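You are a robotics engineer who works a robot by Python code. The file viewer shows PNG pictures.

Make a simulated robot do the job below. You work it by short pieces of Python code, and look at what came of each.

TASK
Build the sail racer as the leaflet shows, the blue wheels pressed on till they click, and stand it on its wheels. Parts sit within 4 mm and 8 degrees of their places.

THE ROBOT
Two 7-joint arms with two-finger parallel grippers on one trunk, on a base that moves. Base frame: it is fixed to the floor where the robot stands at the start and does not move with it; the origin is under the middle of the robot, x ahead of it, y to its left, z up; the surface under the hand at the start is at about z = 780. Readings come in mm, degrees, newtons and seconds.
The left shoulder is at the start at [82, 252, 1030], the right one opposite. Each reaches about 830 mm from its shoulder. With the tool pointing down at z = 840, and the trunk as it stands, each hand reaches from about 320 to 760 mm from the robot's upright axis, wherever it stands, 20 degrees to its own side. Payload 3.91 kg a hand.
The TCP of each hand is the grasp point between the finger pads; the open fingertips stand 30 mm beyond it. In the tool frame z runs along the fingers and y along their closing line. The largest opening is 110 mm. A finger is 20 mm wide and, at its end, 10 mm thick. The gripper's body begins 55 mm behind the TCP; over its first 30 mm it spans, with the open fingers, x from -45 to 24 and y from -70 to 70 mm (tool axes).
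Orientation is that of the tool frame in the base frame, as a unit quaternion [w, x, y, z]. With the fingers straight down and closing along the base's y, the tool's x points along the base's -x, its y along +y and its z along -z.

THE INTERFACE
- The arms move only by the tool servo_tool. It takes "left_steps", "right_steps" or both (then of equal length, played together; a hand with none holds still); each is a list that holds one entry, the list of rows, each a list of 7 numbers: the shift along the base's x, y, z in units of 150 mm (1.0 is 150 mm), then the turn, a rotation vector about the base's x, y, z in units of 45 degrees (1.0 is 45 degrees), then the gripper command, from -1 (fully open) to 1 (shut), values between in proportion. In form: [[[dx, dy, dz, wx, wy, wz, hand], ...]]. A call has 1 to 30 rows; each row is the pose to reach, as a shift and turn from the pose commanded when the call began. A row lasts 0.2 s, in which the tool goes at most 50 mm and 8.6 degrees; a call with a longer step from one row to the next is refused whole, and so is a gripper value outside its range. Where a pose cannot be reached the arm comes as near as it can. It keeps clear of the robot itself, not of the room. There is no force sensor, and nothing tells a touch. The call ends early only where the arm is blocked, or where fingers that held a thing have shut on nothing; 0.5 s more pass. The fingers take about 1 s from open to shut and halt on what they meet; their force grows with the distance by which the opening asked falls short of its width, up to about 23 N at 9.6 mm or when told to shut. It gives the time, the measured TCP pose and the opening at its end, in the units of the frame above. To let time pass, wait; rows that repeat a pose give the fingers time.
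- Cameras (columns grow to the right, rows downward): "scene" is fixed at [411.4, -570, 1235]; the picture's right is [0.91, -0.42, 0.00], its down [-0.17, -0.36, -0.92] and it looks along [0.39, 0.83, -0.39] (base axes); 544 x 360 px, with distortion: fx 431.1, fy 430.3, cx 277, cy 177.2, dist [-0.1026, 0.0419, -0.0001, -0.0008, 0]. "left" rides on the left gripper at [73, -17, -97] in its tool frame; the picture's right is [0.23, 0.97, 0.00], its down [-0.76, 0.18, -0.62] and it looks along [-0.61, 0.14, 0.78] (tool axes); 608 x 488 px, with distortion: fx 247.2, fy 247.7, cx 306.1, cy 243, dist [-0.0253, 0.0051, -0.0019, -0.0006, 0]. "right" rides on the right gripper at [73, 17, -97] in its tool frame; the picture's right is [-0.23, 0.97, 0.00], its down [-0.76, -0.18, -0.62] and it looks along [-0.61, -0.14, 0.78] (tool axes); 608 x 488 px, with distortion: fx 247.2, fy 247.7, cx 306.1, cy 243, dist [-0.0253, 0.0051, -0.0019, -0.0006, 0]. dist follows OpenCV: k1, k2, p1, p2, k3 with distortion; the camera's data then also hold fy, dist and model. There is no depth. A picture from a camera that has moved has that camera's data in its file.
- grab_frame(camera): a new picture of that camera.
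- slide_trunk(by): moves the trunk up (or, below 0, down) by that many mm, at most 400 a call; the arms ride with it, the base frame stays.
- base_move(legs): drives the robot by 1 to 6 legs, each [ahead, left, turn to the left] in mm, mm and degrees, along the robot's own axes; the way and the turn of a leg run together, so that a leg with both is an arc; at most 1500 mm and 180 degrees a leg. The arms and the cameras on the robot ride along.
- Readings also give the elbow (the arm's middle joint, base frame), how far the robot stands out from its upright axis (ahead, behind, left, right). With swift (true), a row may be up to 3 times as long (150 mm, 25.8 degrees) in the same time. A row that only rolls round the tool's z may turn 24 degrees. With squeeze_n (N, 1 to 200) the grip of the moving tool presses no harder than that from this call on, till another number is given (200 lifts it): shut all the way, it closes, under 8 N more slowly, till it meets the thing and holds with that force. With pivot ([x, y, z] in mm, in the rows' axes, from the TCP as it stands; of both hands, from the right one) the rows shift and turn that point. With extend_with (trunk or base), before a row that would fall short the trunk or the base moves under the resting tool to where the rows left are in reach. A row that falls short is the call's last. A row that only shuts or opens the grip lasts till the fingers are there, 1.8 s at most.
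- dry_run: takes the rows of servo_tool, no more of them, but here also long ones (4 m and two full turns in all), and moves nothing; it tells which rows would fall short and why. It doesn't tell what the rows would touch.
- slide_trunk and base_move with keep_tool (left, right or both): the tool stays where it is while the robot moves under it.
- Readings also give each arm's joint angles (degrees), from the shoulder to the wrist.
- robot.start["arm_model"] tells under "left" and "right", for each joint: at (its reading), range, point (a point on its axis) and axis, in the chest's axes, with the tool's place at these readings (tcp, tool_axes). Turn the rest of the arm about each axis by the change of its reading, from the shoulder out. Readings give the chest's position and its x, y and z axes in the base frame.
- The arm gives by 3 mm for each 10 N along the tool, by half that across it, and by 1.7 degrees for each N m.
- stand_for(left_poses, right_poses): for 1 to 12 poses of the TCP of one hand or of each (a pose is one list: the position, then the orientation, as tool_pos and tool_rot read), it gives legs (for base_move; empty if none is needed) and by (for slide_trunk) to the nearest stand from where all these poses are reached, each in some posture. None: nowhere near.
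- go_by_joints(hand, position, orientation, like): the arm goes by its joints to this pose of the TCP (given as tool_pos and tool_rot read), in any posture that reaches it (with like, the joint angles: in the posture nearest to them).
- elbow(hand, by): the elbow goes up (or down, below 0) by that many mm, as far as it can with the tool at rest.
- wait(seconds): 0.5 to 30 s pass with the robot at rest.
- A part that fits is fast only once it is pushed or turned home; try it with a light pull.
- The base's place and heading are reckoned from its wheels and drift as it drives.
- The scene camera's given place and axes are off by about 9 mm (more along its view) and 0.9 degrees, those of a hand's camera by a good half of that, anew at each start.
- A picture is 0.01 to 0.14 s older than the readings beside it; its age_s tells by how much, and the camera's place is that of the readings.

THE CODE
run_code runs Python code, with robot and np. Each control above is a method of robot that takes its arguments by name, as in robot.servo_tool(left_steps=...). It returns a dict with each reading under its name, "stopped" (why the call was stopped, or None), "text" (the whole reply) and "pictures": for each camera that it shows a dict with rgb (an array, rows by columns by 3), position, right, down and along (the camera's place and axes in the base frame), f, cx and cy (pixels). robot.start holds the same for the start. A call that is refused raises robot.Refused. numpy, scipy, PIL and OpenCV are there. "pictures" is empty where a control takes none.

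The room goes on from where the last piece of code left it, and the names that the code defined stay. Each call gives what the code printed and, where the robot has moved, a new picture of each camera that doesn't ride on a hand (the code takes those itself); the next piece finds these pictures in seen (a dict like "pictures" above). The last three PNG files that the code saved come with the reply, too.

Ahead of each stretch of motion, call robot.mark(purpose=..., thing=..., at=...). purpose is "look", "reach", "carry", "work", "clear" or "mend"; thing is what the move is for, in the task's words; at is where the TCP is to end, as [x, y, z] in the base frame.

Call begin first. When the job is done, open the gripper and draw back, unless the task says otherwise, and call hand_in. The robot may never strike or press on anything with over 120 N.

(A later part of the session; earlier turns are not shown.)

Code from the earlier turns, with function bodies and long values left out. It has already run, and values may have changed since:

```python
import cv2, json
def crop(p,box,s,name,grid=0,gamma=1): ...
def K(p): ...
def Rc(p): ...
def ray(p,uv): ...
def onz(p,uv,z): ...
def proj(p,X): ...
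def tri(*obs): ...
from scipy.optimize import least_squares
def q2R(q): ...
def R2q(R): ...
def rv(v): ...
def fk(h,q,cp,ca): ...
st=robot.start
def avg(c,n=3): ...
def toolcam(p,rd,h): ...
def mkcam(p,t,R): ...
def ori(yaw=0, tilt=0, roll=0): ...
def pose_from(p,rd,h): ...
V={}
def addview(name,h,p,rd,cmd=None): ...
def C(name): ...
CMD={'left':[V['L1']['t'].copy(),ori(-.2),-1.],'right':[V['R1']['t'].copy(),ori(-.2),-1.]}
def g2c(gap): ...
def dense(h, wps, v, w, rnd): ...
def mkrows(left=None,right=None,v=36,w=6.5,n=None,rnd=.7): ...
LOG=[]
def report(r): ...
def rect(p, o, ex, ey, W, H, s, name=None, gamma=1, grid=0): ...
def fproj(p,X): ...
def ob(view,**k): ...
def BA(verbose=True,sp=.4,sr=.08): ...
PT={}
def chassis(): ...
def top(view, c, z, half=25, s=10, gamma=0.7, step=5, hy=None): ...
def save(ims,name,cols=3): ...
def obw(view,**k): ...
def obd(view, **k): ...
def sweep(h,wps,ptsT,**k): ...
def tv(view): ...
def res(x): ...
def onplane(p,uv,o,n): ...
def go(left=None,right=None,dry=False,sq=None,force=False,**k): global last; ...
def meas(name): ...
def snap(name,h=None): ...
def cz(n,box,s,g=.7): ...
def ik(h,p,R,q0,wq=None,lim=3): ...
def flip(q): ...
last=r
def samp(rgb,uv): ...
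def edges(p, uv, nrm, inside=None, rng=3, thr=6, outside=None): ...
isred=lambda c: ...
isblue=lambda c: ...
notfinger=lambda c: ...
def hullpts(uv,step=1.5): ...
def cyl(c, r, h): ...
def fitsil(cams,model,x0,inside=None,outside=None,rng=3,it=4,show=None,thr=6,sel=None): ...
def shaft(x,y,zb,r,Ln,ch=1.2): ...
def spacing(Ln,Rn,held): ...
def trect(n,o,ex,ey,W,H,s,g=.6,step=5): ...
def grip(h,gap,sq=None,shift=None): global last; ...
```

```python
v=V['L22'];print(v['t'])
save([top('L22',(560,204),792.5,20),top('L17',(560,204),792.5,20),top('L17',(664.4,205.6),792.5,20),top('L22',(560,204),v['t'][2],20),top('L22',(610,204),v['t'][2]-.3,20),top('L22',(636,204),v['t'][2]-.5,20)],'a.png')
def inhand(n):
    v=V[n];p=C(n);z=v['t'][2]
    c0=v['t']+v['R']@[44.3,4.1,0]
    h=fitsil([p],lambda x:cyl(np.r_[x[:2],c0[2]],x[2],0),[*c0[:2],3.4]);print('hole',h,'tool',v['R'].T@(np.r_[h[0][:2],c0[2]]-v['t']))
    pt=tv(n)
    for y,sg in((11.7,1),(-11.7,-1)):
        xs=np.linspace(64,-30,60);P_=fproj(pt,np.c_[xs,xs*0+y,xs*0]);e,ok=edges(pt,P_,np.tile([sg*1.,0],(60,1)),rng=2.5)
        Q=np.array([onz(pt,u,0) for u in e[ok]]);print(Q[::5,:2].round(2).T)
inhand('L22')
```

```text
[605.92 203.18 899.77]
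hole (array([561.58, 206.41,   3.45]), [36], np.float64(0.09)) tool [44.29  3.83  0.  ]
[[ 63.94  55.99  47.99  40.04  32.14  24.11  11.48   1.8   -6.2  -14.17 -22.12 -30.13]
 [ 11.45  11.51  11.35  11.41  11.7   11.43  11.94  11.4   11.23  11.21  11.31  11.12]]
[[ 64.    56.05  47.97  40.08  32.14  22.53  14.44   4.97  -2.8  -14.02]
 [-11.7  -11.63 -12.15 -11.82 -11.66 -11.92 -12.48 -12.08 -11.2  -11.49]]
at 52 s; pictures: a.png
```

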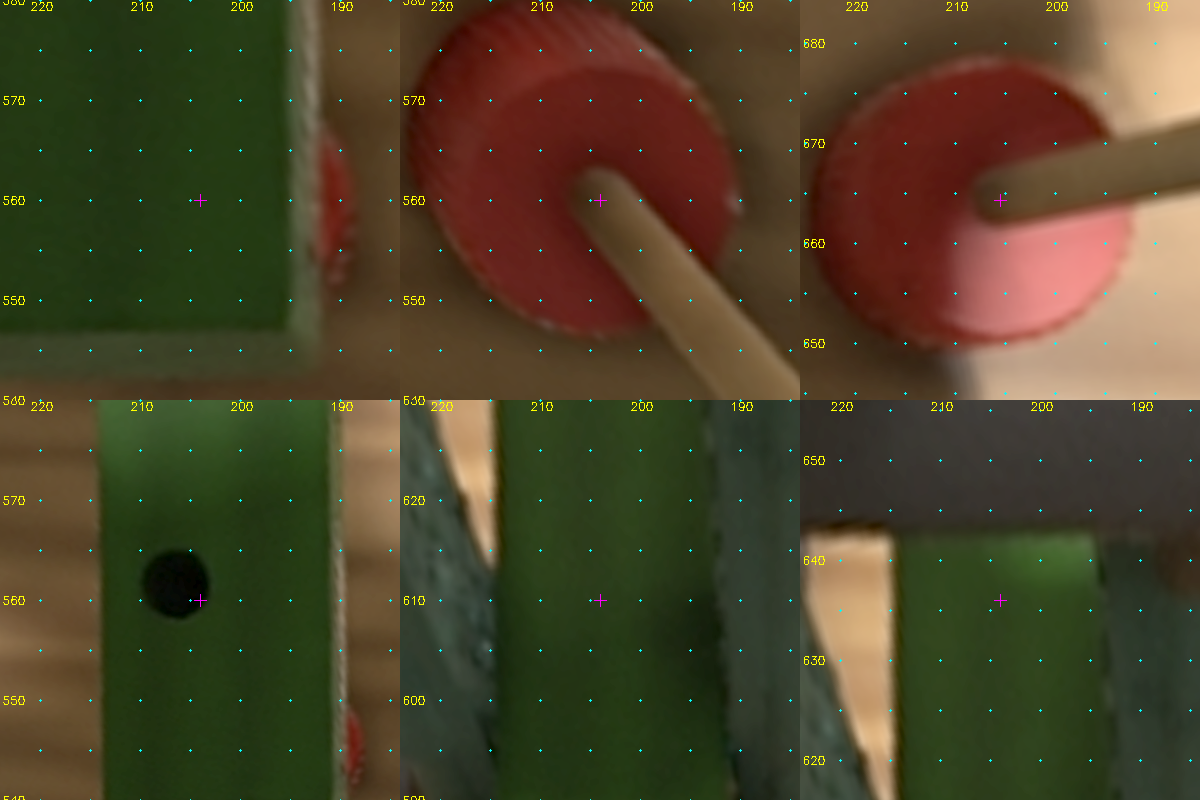

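```python
Hf=np.array([44.3,4.0,43.4]);Hr=np.array([-58.4,3.8,43.4])
def about(h,ptT,d,R,frm=None):
    t0,R0_=frm or CMD[h][:2]
    return t0+R0_@ptT+np.array(d,float)-R@ptT,R
robot.mark(purpose='work',thing='green chassis onto the axles',at=[603,197,839])
go(left=[about('left',Hf,[-2,-3.6,-3],ori(1.35,2.5))],v=5,w=2)
snap('L23');snap('R23')
def look(k):
    v=V['L%d'%k];hf=v['t']+v['R']@Hf;hr=v['t']+v['R']@Hr;print('Hf',hf,'Hr',hr)
    inhand('L%d'%k)
    save([top('L%d'%k,(560,204),792.5,20),top('L%d'%k,PT['tc'],PT['tc'][2],20,gamma=.5),cz('L%d'%k,(280,60,380,170),4,.5)],'a.png')
    save([trect('R%d'%k,[525,189.2,905],[1,0,0],[0,0,-1],175,60,8),trect('R%d'%k,[525,205.4,860],[1,0,0],[0,0,-1],175,85,8)],'b.png',1)
look(23)
```

```text
left cmd [601.1 196.6 897.9] d [-0.3  1.   1. ] dR [-0.   0.2 -0.1] gap 23.6 q [146.7, 34.8, -102.7, 126.7, 102.9, -79.7, 90.2] elb [556.9, 499.1, 1133.0]
right cmd [632.  36. 930.] d [ 1.1 -0.8 -0.4] dR [-0.1  0.2  0. ] gap 65.9 q [95.7, 54.2, -75.3, 122.1, 158.8, -24.6, 3.2] elb [479.4, -423.5, 932.7]
chest [268.1, 83.9, 1041.7] stopped None
L23 meas-cmd [0.3 1.1 0.5] [ 0.03  0.18 -0.22]
R23 meas-cmd [ 0.6 -0.3 -0.1] [-0.05  0.13  0.03]
Hf [558.77 200.94 853.24] Hr [661.37 202.77 857.39]
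hole (array([557.05, 200.67,   3.46]), [36], np.float64(0.11)) tool [44.27  3.79  0.  ]
[[ 63.95  55.99  47.97  40.04  32.09  24.14   3.52  -6.08 -14.17 -22.12 -30.13]
 [ 11.49  11.51  11.27  11.41  11.49  11.57  12.    11.8   11.21  11.31  11.12]]
[[ 64.01  56.04  47.97  40.08  32.15  24.2   14.44   4.98  -2.79 -15.58]
 [-11.67 -11.66 -12.12 -11.82 -11.62 -11.57 -12.48 -12.04 -11.15 -11.33]]
at 53 s; pictures: scene, a.png, b.png
```

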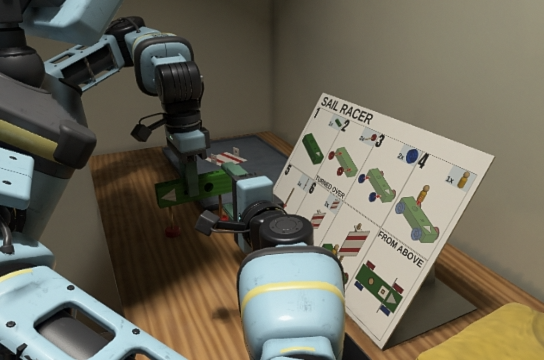

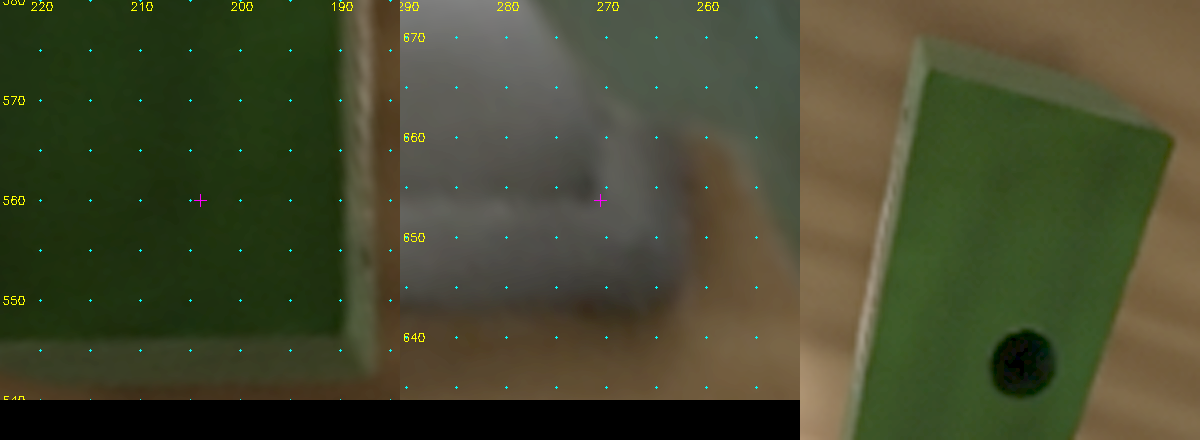

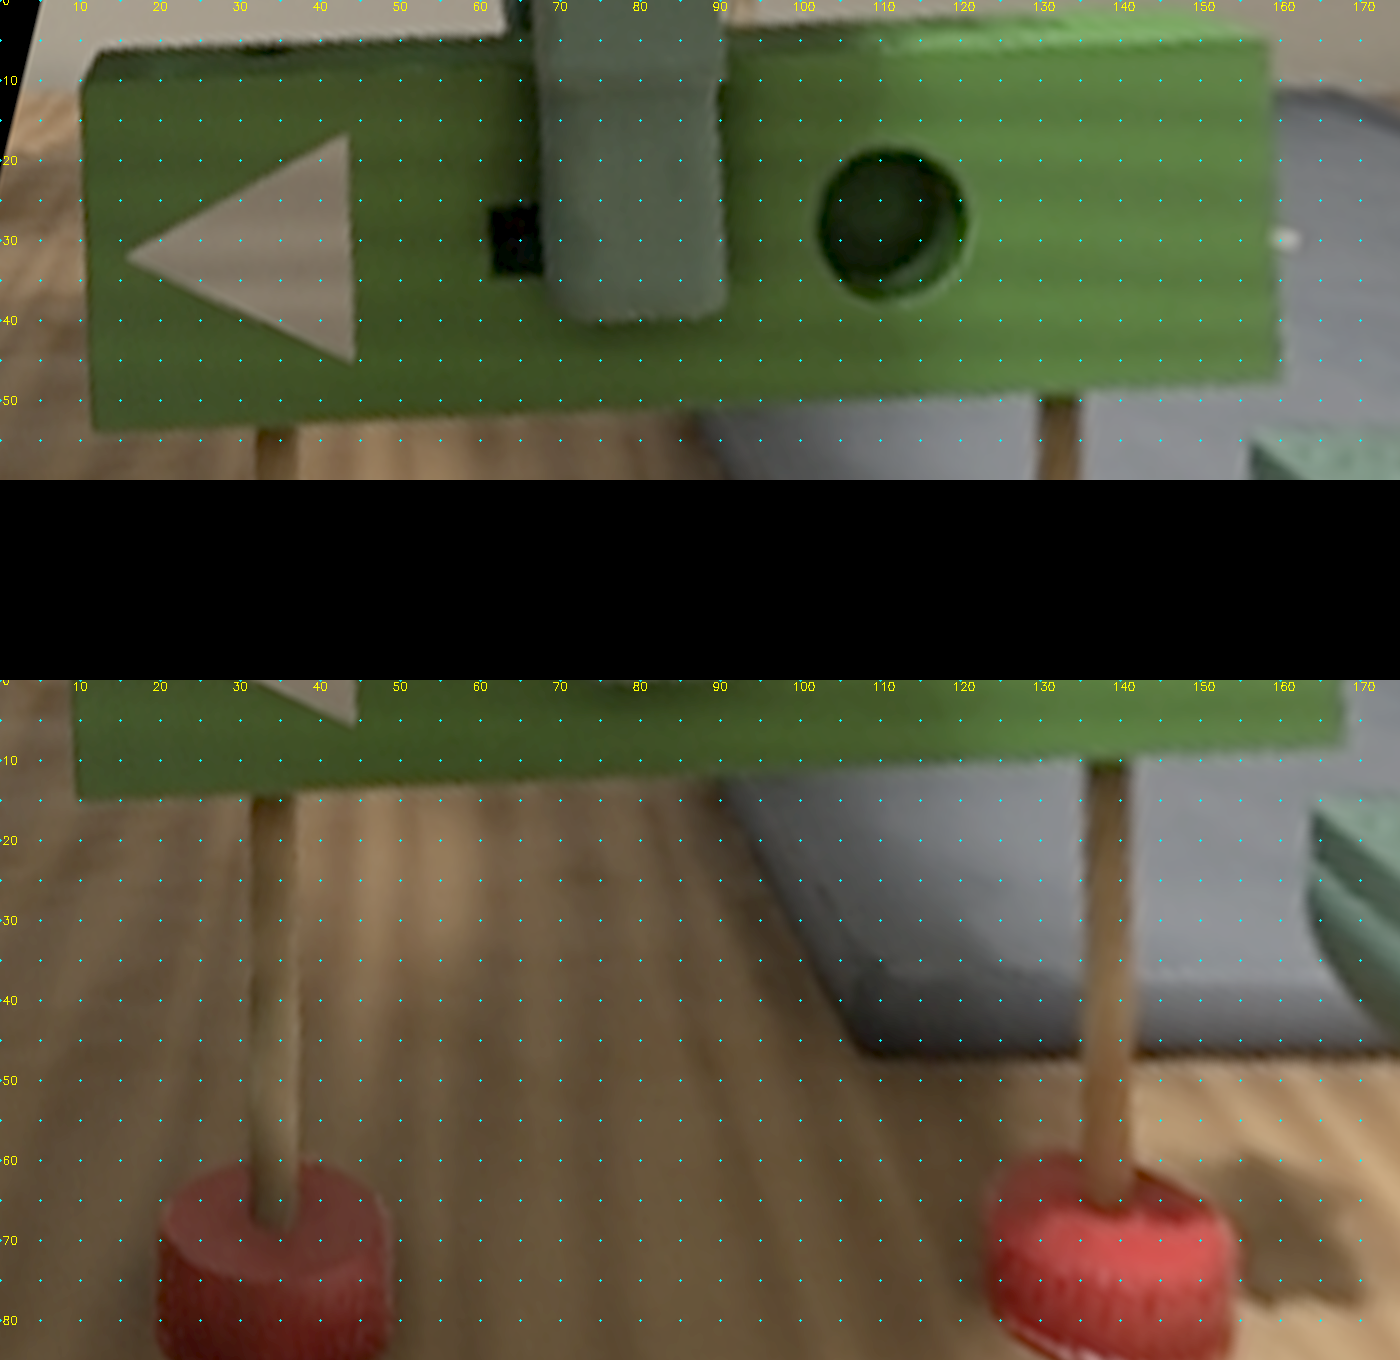

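```python
go(left=[(CMD['left'][0]+[.6,2.0,-1],None)],v=5,w=2)
snap('L24');snap('R24');look(24)
```

```text
left cmd [601.7 198.6 896.9] d [-0.2  0.2  1.1] dR [ 0.1  0.2 -0.3] gap 23.6 q [146.6, 35.0, -102.8, 126.6, 102.9, -79.8, 89.9] elb [557.2, 499.2, 1135.7]
right cmd [632.  36. 930.] d [ 1.2 -0.8 -0.5] dR [-0.1  0.2  0.1] gap 65.9 q [95.7, 54.2, -75.3, 122.1, 158.8, -24.6, 3.2] elb [479.4, -423.5, 932.7]
chest [268.1, 83.9, 1041.6] stopped None
L24 meas-cmd [0.6 0.3 0.7] [ 0.06  0.22 -0.29]
R24 meas-cmd [ 0.6 -0.3 -0.2] [-0.05  0.16  0.06]
Hf [559.7  202.17 852.47] Hr [662.31 203.86 856.55]
hole (array([558.01, 201.88,   3.47]), [36], np.float64(0.09)) tool [44.28  3.79  0.  ]
[[ 63.94  55.98  48.01  40.03  32.1   24.13   3.52  -4.44 -12.57 -20.55 -28.52]
 [ 11.45  11.48  11.46  11.37  11.53  11.52  12.    12.01  11.27  11.2   11.18]]
[[ 64.01  56.03  47.96  40.08  32.15  24.2   14.44   4.98  -2.79 -15.58]
 [-11.67 -11.7  -12.19 -11.82 -11.62 -11.57 -12.48 -12.04 -11.15 -11.33]]
at 53 s; pictures: scene, a.png, b.png
```

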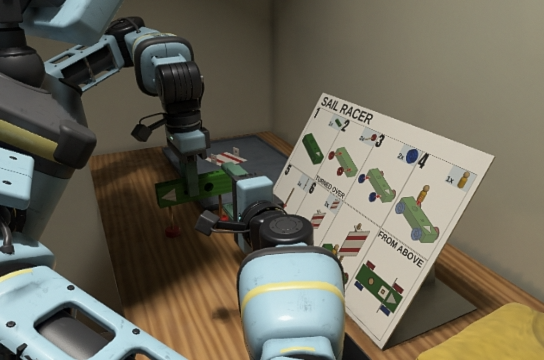

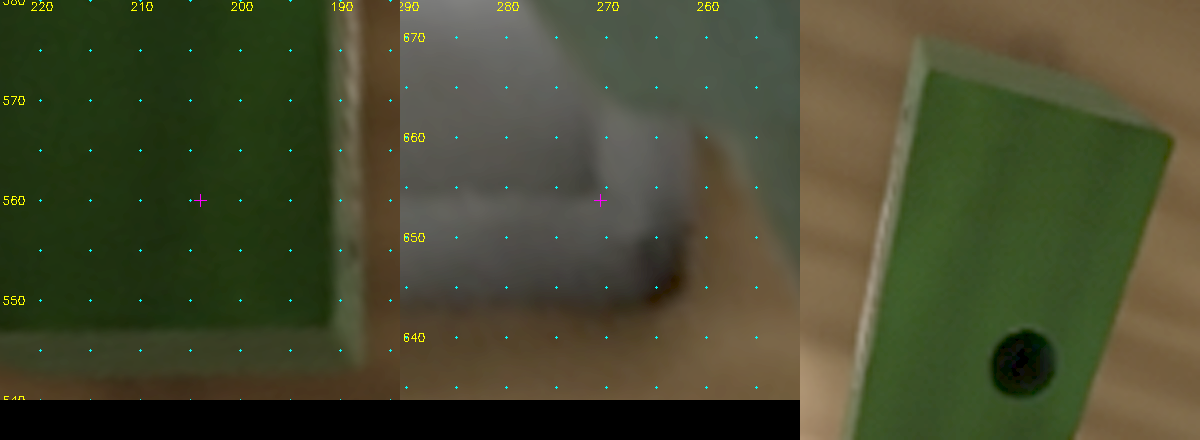

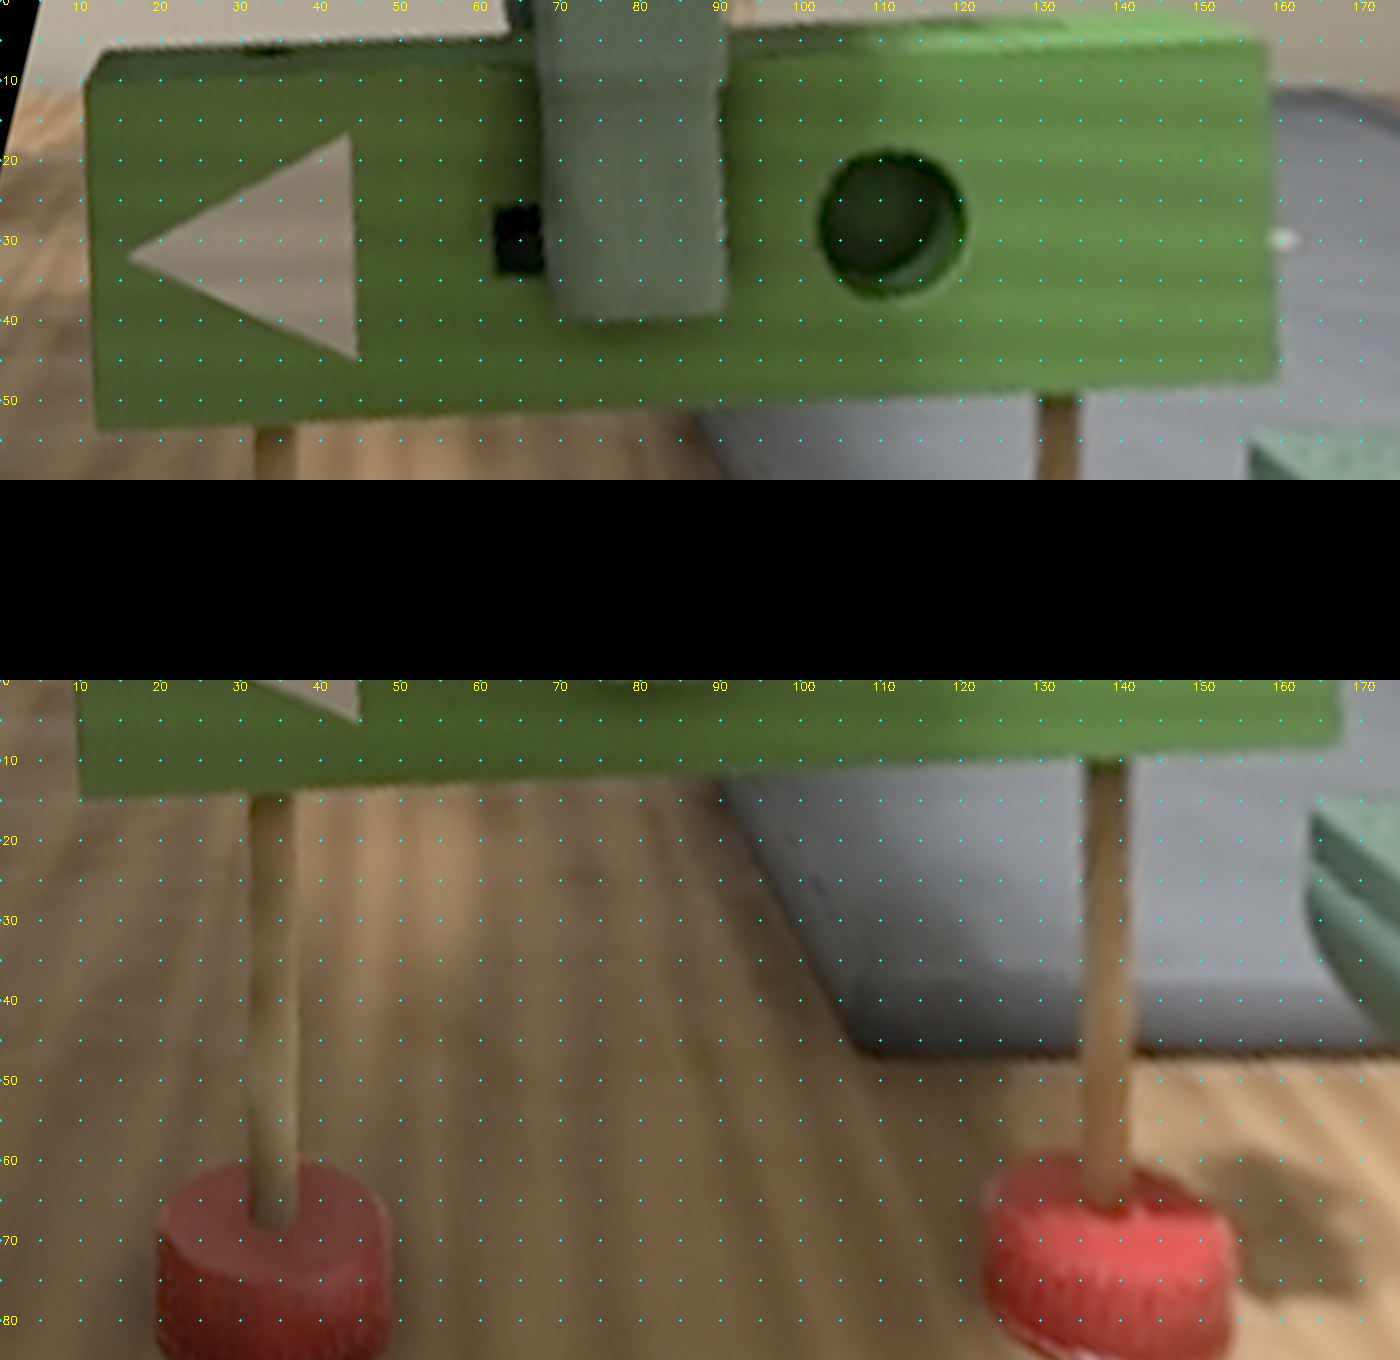

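```python
c=CMD['left'][0]
go(left=[(c+[0,.6,-1],None),(c+[0,.6,-5],None)],v=2,w=2)
snap('L25');snap('R25');look(25)
```

```text
left cmd [601.7 199.2 891.9] d [-0.4 -0.6  2.6] dR [-0.   0.4 -0.2] gap 23.6 q [146.2, 34.9, -102.9, 126.4, 102.6, -79.7, 89.8] elb [558.7, 500.9, 1131.3]
right cmd [632.  36. 930.] d [ 1.  -0.9 -0.5] dR [-0.1  0.2  0. ] gap 65.9 q [95.7, 54.2, -75.3, 122.1, 158.8, -24.6, 3.2] elb [479.4, -423.5, 932.7]
chest [267.9, 83.8, 1041.7] stopped None
L25 meas-cmd [ 0.9 -0.6  3. ] [ 0.1   0.46 -0.26]
R25 meas-cmd [ 0.5 -0.3 -0.2] [-0.05  0.13  0.03]
Hf [559.83 201.89 849.97] Hr [662.45 203.63 853.64]
hole (array([559.08, 202.11,   3.56]), [37], np.float64(0.11)) tool [43.5   4.31  0.03]
[[ 64.13  56.15  48.13  40.16  32.16  24.22   5.03  -4.33 -12.62 -20.6  -28.61]
 [ 12.27  12.22  11.97  11.95  11.83  11.92  11.6   12.53  11.06  10.98  10.78]]
[[ 64.08  56.08  47.99  40.16  32.17  24.2   12.97   4.97  -2.78 -17.15]
 [-11.32 -11.48 -12.04 -11.42 -11.53 -11.57 -11.93 -12.08 -11.1  -11.22]]
at 55 s; pictures: scene, a.png, b.png
```

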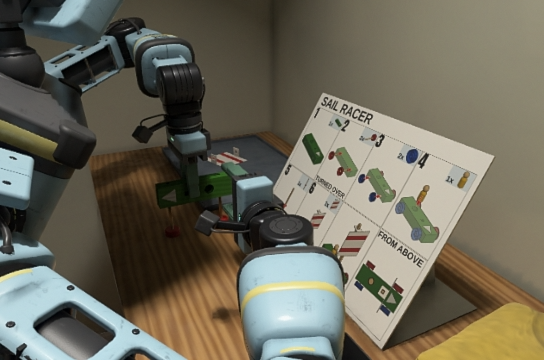

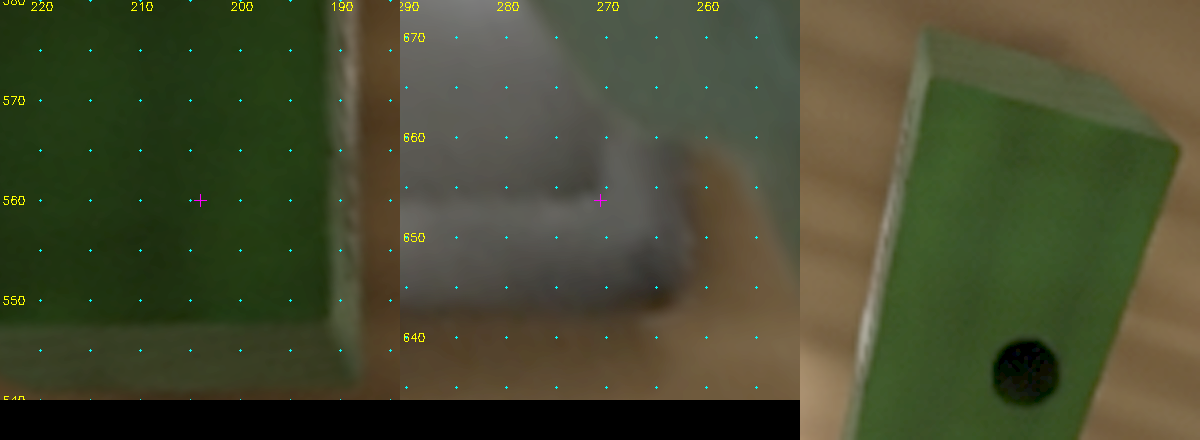

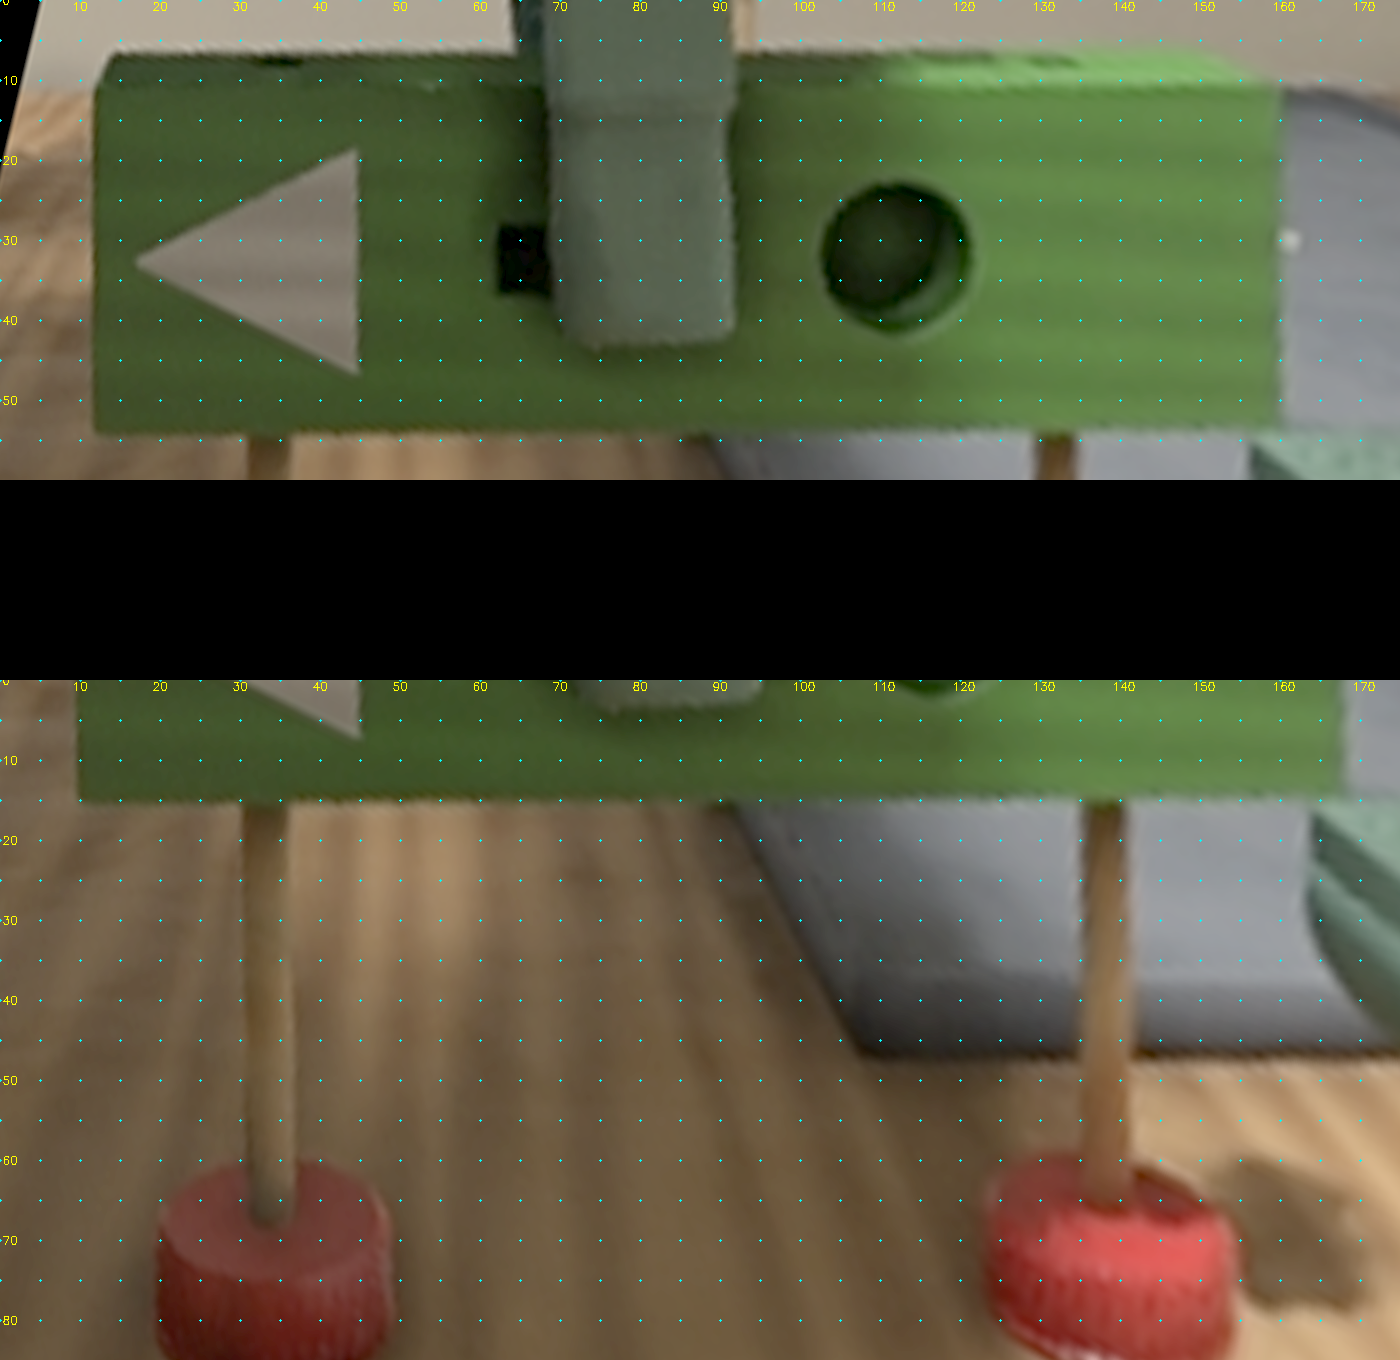

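```python
def shaftfit(n,x,y,zt=845,tilt=True):
    # lower part of the shaft seen from the right camera: x at base, z base, lean in x at the tip
    p=C(n);v_lim=None
    def m(q): return np.r_[cyl(np.array([q[0],y,q[1]]),3,0),cyl(np.array([q[0]+q[2],y,q[1]+58]),3,0)]
    u1=fproj(p,np.array([x,y,zt]))[0,0]
    return fitsil([p],m,[x,793.7,0],sel=lambda p,P,n_:P[:,0]<u1)
def linefit(p,A,B,nv,ypl,N=60,rng=2.5):
    X_=np.linspace(A,B,N);P_=fproj(p,X_);n_=fproj(p,X_+nv)-P_;n_/=np.linalg.norm(n_,axis=1)[:,None]
    e,ok=edges(p,P_,n_,rng=rng,thr=5)
    return np.array([onplane(p,u,np.array([0,ypl,0]),np.array([0,1.,0])) for u in e[ok]])
for n in('R17','R18','R19','R21'):
    print(n,C(n)['position'],fitsil([C(n)],lambda x:shaft(x[0],204.7,x[1],3,x[2]),[559.3,793.7,58])[0],fitsil([C(n)],lambda x:shaft(x[0],206.4,x[1],3,x[2]),[664,793.7,58])[0])
for n in('R21','R22','R24','R25'): print(n,shaftfit(n,559.3,204.7,840)[0],shaftfit(n,664,206.4,840)[0])
def chs(n,zb=851.2,x0=537,x1=685,sl=0):
    p=C(n)
    Q=linefit(p,[540,188,zb-sl/2],[682,188,zb+sl/2],[0,0,-1.],188);k=least_squares(lambda k:k[0]+k[1]*(Q[:,0]-559.3)/102.5-Q[:,2],[zb,0],loss='cauchy',f_scale=.2).x
    a=np.median(linefit(p,[x0,188,zb+3],[x0,188,zb+15],[-1.,0,0],188,12)[:,0]);b=np.median(linefit(p,[x1,188,zb+5],[x1,188,zb+17],[1.,0,0],188,12)[:,0])
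    print(n,'bottom z at front',k[0].round(2),'rear',(k[0]+k[1]).round(2),'ends',a.round(2),b.round(2),(b-a).round(2))
chs('R25');chs('R24',854.3,sl=6);chs('R22',857.8,539.5,685)
save([trect('R21',[x-12,y,862],[1,0,0],[0,0,-1],24,24,20,step=2) for x,y in((559.3,204.7),(664,206.4))]+[cz('L17',(290,225,316,251),18),cz('L17',(66,186,92,212),18)],'a.png',2)
```

```text
R17 [566.59 -53.62 941.89] [559.32 793.86  57.9 ] [664.13 793.96  55.99]
R18 [566.6  -53.62 941.36] [559.3  793.43  57.72] [664.08 793.36  56.09]
R19 [566.57 -53.71 941.84] [559.19 793.79  57.82] [663.95 793.66  56.41]
R21 [566.21 -53.87 941.61] [559.   793.79  57.8 ] [663.79 793.85  56.48]
R21 [559.18 793.72  -0.41] [663.58 793.86   0.54]
R22 [559.04 793.62  -0.19] [663.66 793.82   0.01]
R24 [559.02 793.32   0.28] [663.68 793.56   0.01]
R25 [558.88 793.38  -0.69] [663.59 793.66   0.01]
R25 bottom z at front 851.06 rear 851.58 ends 536.67 684.64 147.98
R24 bottom z at front 852.37 rear 856.59 ends 536.48 684.17 147.7
R22 bottom z at front 857.85 rear 857.69 ends 539.39 684.76 145.37
at 55 s; pictures: a.png
```

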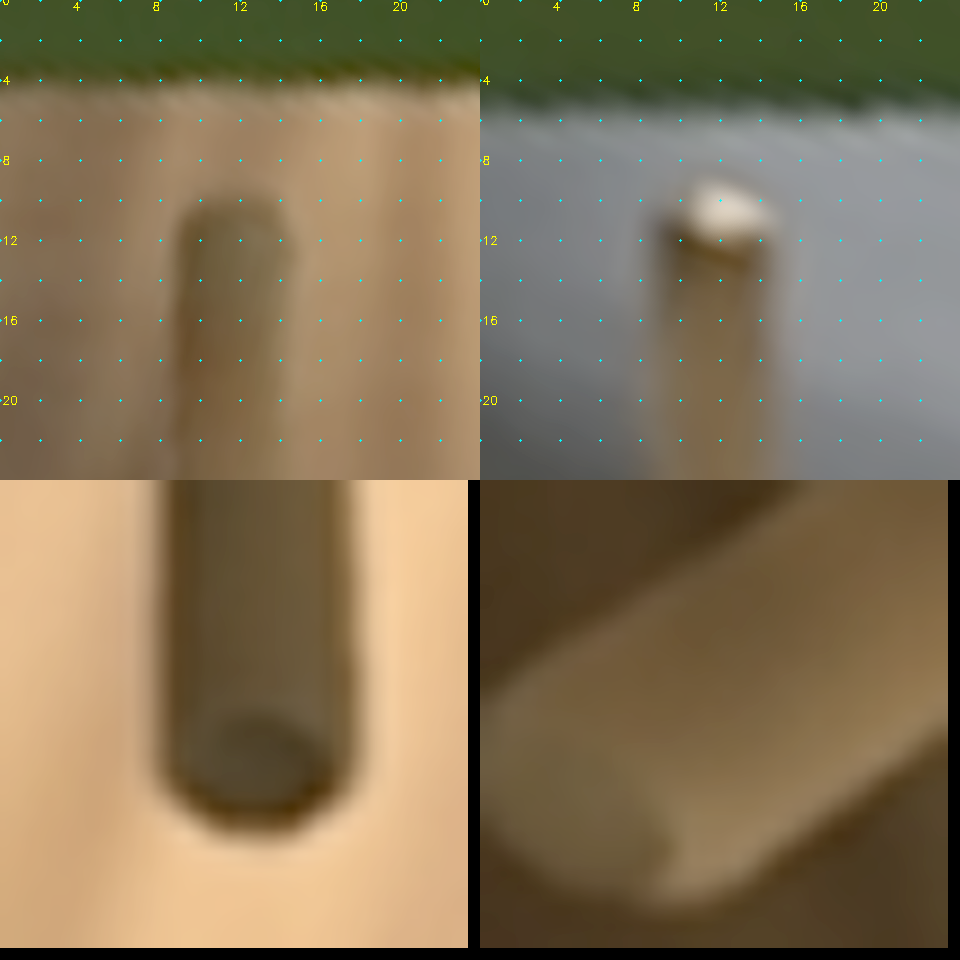

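```python
Hf=np.array([45.0,4.0,41.6]);Hr=np.array([-57.6,3.8,45.7])
robot.mark(purpose='mend',thing='green chassis onto the axles',at=[601,201,897])
c=CMD['left'][0]
go(left=[(c+[0,0,4.5],None),about('left',Hf,[0,1.4,4.0],ori(1.7,4.8))],v=3,w=1.2)
snap('L26');snap('R26');look(26)
chs('R26',854.5,sl=6)
for n in('R25','R26'): print(n,shaftfit(n,559.3,204.7,840)[0],shaftfit(n,664,206.4,840)[0])
def relshift(n0,n1,c,z,half=14,hy=None):
    # shift (mm) of a flat patch in view n1 against view n0
    def g(n):
        hy_=hy or half
        im=rect(C(n),[c[0]+half,c[1]+hy_,z],[0,-1,0],[-1,0,0],2*hy_,2*half,4).astype(np.float32)
        return np.log(im.mean(2)+10).astype(np.float32)
    w=np.eye(2,3,dtype=np.float32)
    cc_,w=cv2.findTransformECC(g(n0),g(n1),w,cv2.MOTION_TRANSLATION,(3,100,1e-5),None,5)
    return np.array([-w[1,2]/4,-w[0,2]/4,cc_]).round(2)
for n in('L23','L24','L26'): print(n,relshift('L25',n,(648,272),790.8,11,14))
```

```text
left cmd [599.9 200.8 897.6] d [ 0.6 -0.6 -0.3] dR [-0.1  0.3  0. ] gap 23.6 q [147.0, 35.4, -102.8, 128.5, 100.6, -79.4, 92.3] elb [553.4, 503.5, 1136.9]
right cmd [632.  36. 930.] d [ 1.1 -0.8 -0.3] dR [-0.1  0.2  0. ] gap 65.9 q [95.7, 54.2, -75.3, 122.1, 158.8, -24.6, 3.2] elb [479.4, -423.5, 932.7]
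chest [268.1, 84.0, 1041.6] stopped None
L26 meas-cmd [ 0.9 -0.5 -0.1] [-0.07  0.3  -0.03]
R26 meas-cmd [ 0.6 -0.3 -0.1] [-0.06  0.13  0.03]
Hf [559.13 203.03 852.52] Hr [661.7  205.82 856.48]
hole (array([557.31, 203.39,   3.58]), [37], np.float64(0.11)) tool [43.54  4.36  0.06]
[[ 64.13  56.15  48.13  40.15  32.15  24.22   3.51  -4.52 -12.62 -20.6  -28.61]
 [ 12.27  12.19  11.97  11.91  11.79  11.92  11.95  11.65  11.06  10.98  10.78]]
[[ 64.09  56.09  47.98  40.17  32.17  19.21  11.25   3.43  -4.33]
 [-11.29 -11.45 -12.08 -11.38 -11.53 -12.5  -12.49 -11.85 -10.89]]
R26 bottom z at front 852.5 rear 857.7 ends 536.06 682.88 146.81
R25 [558.88 793.38  -0.69] [663.59 793.66   0.01]
R26 [559.09 793.48  -0.21] [663.82 793.4    0.01]
L23 [-0.27  0.12  0.93]
L24 [ 0.63 -0.55  0.74]
L26 [ 0.27 -0.55  0.76]
at 56 s; pictures: scene, a.png, b.png
```

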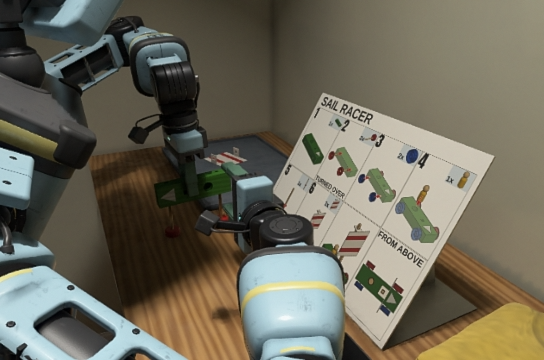

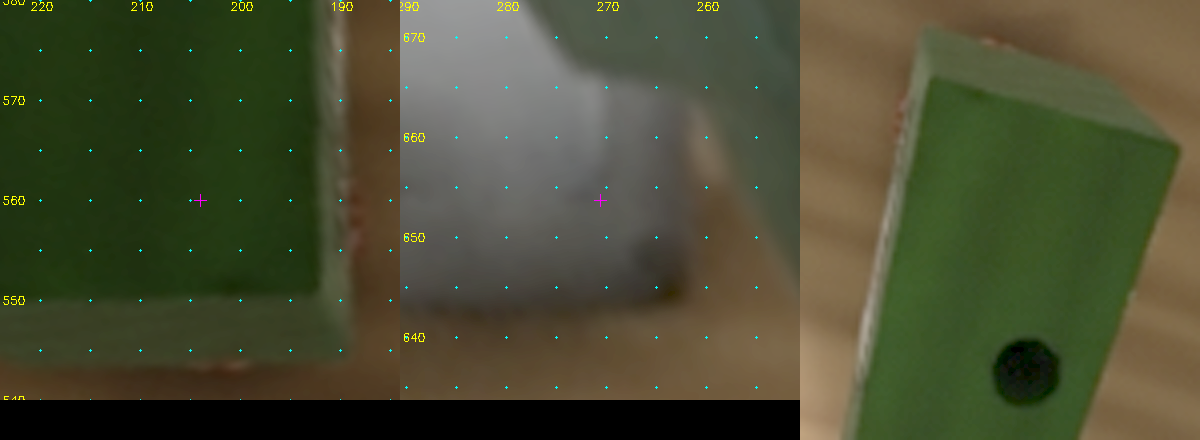

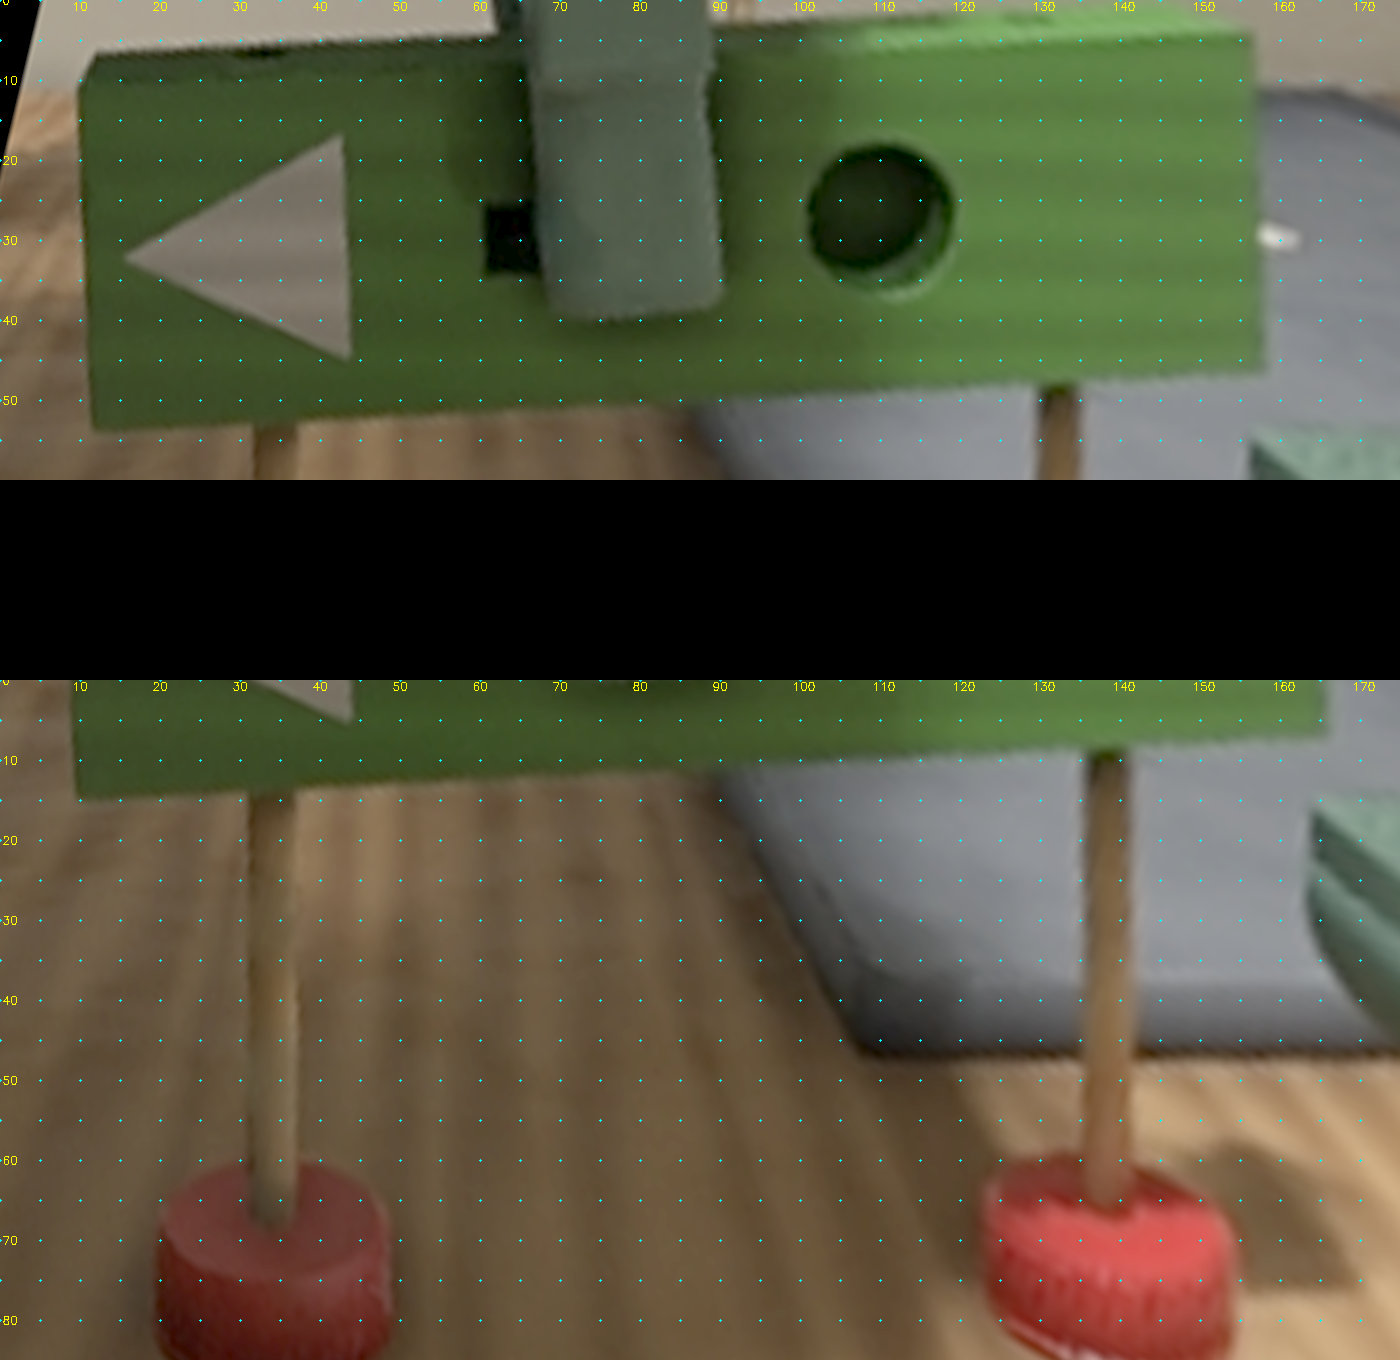

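```python
robot.mark(purpose='work',thing='green chassis onto the axles',at=[603,201,839])
c=CMD['left'][0]
go(left=[(c+[0,.3,-.7],None),(c+[0,.3,-4],None)],v=1.5,w=2)
snap('L27');snap('R27');look(27)
chs('R27',851,sl=6)
for n in('R27',): print(n,shaftfit(n,559.3,204.7,838)[0],shaftfit(n,664,206.4,838)[0])
```

```text
left cmd [599.9 201.1 893.6] d [ 1.5 -3.2  0.8] dR [-0.1  0.4  0. ] gap 23.6 q [146.6, 35.1, -103.1, 128.4, 100.0, -79.2, 92.4] elb [556.7, 502.1, 1132.9]
right cmd [632.  36. 930.] d [ 1.2 -0.8 -0.4] dR [-0.1  0.2  0. ] gap 65.9 q [95.7, 54.2, -75.3, 122.1, 158.8, -24.6, 3.3] elb [479.4, -423.5, 932.7]
chest [268.1, 83.9, 1041.6] stopped None
L27 meas-cmd [ 1.7 -2.6  0.5] [-0.04  0.35 -0.11]
R27 meas-cmd [ 0.6 -0.3 -0.1] [-0.05  0.17  0.03]
Hf [559.9  201.4  849.09] Hr [662.48 204.05 852.97]
hole (array([558.13, 201.73,   3.58]), [37], np.float64(0.15)) tool [43.53  4.36  0.06]
[[ 64.13  56.15  48.14  40.14  32.15  24.21   1.8   -6.23 -14.21 -22.21 -30.2 ]
 [ 12.27  12.22  12.01  11.86  11.79  11.88  11.4   11.13  11.05  10.92  10.77]]
[[ 64.08  56.1   47.99  40.16  32.16  24.19  16.11   4.99  -2.79 -23.42]
 [-11.32 -11.41 -12.04 -11.42 -11.58 -11.61 -12.11 -11.99 -11.15 -10.77]]
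R27 bottom z at front 848.38 rear 853.55 ends 536.34 683.64 147.3
R27 [559.1  793.4   -0.05] [663.87 793.65   0.  ]
at 57 s; pictures: scene, a.png, b.png
```

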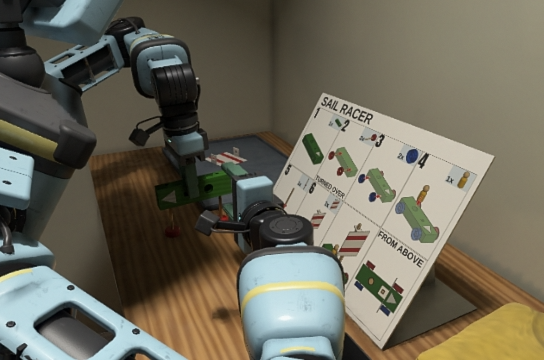

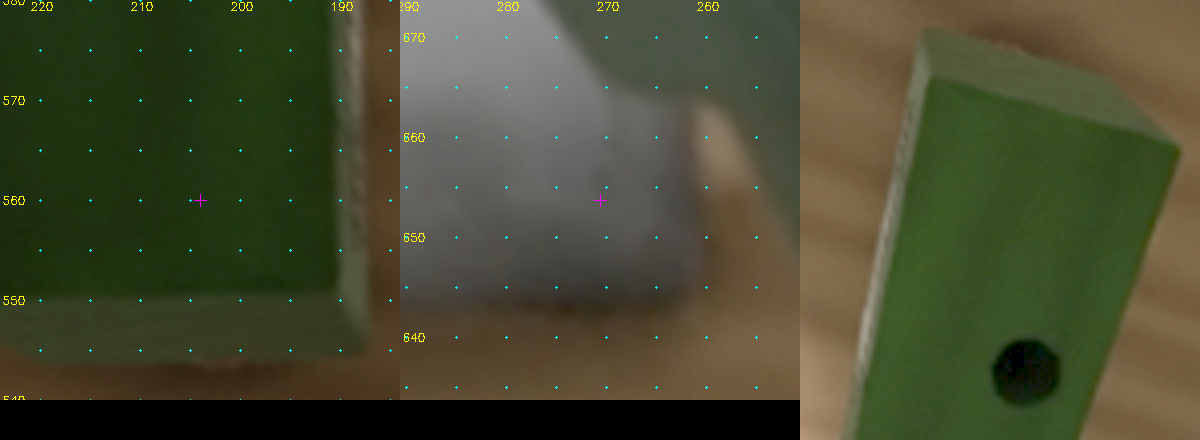

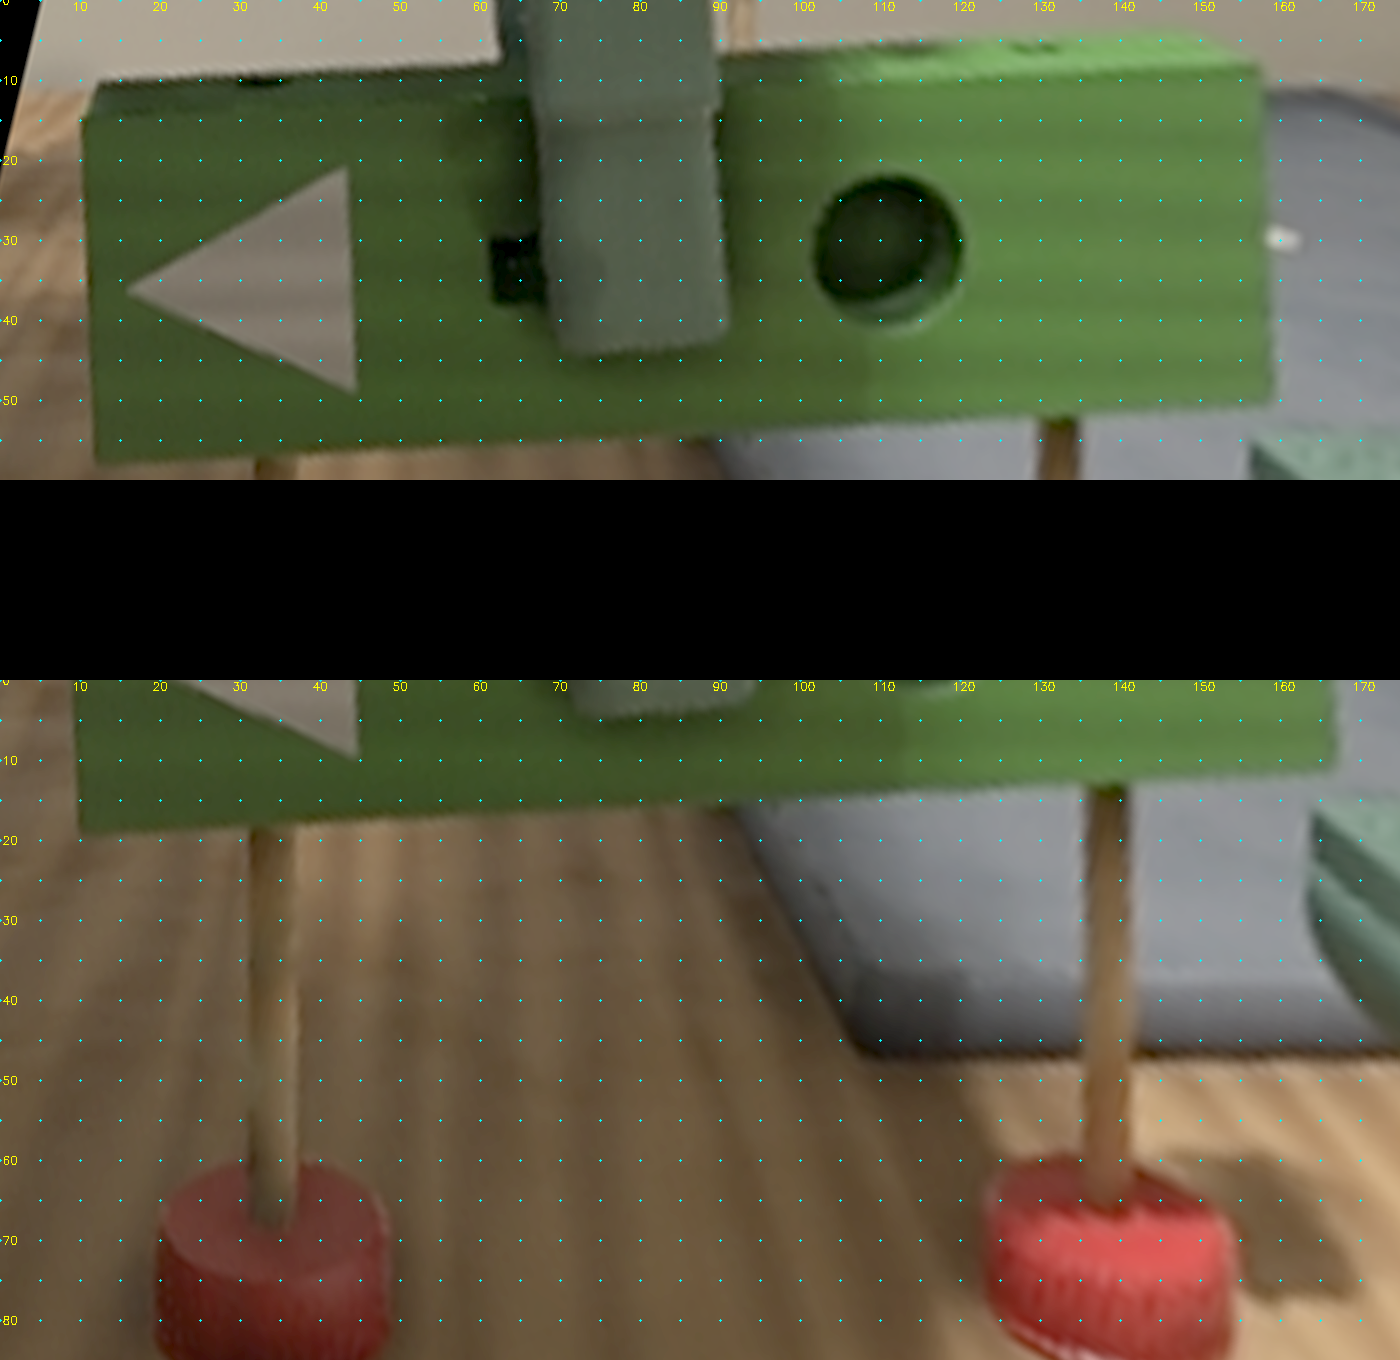

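```python
c=CMD['left'][0]
go(left=[(c+[1.4,1.4,-.9],None)],v=1.5,w=2)
snap('L28');snap('R28');look(28)
chs('R28',850.5,538,685,sl=6)
for n in('R28',): print(n,shaftfit(n,559.3,204.7,838)[0],shaftfit(n,664,206.4,838)[0])
```

```text
left cmd [601.3 202.5 892.7] d [ 0.4  0.1 -0.3] dR [-0.1  0.3  0. ] gap 23.6 q [146.4, 35.8, -103.3, 128.7, 99.6, -79.2, 92.1] elb [556.0, 505.8, 1134.1]
right cmd [632.  36. 930.] d [ 1.1 -0.8 -0.4] dR [-0.1  0.2  0. ] gap 65.9 q [95.7, 54.2, -75.3, 122.1, 158.8, -24.6, 3.2] elb [479.4, -423.5, 932.7]
chest [268.1, 83.9, 1041.7] stopped None
L28 meas-cmd [ 0.3  0.3 -0.2] [-0.03  0.24 -0.09]
R28 meas-cmd [ 0.6 -0.3 -0.1] [-0.06  0.13  0.03]
Hf [559.95 205.61 847.42] Hr [662.52 208.29 851.49]
hole (array([558.13, 205.93,   3.59]), [37], np.float64(0.11)) tool [43.51  4.36  0.06]
[[ 64.13  56.15  48.13  40.14  32.15  24.22   3.52  -4.33 -12.63 -20.6  -28.61]
 [ 12.27  12.22  11.97  11.86  11.79  11.92  12.    12.53  11.    10.98  10.78]]
[[ 64.08  56.09  48.11  40.16  32.16  24.17  16.15   6.56  -1.23 -17.15]
 [-11.36 -11.45 -11.51 -11.42 -11.58 -11.7  -11.93 -12.08 -11.3  -11.22]]
R28 bottom z at front 847.84 rear 853.23 ends 537.69 682.99 145.3
R28 [559.3  793.88   0.2 ] [663.51 793.53   0.02]
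at 58 s; pictures: scene, a.png, b.png
```

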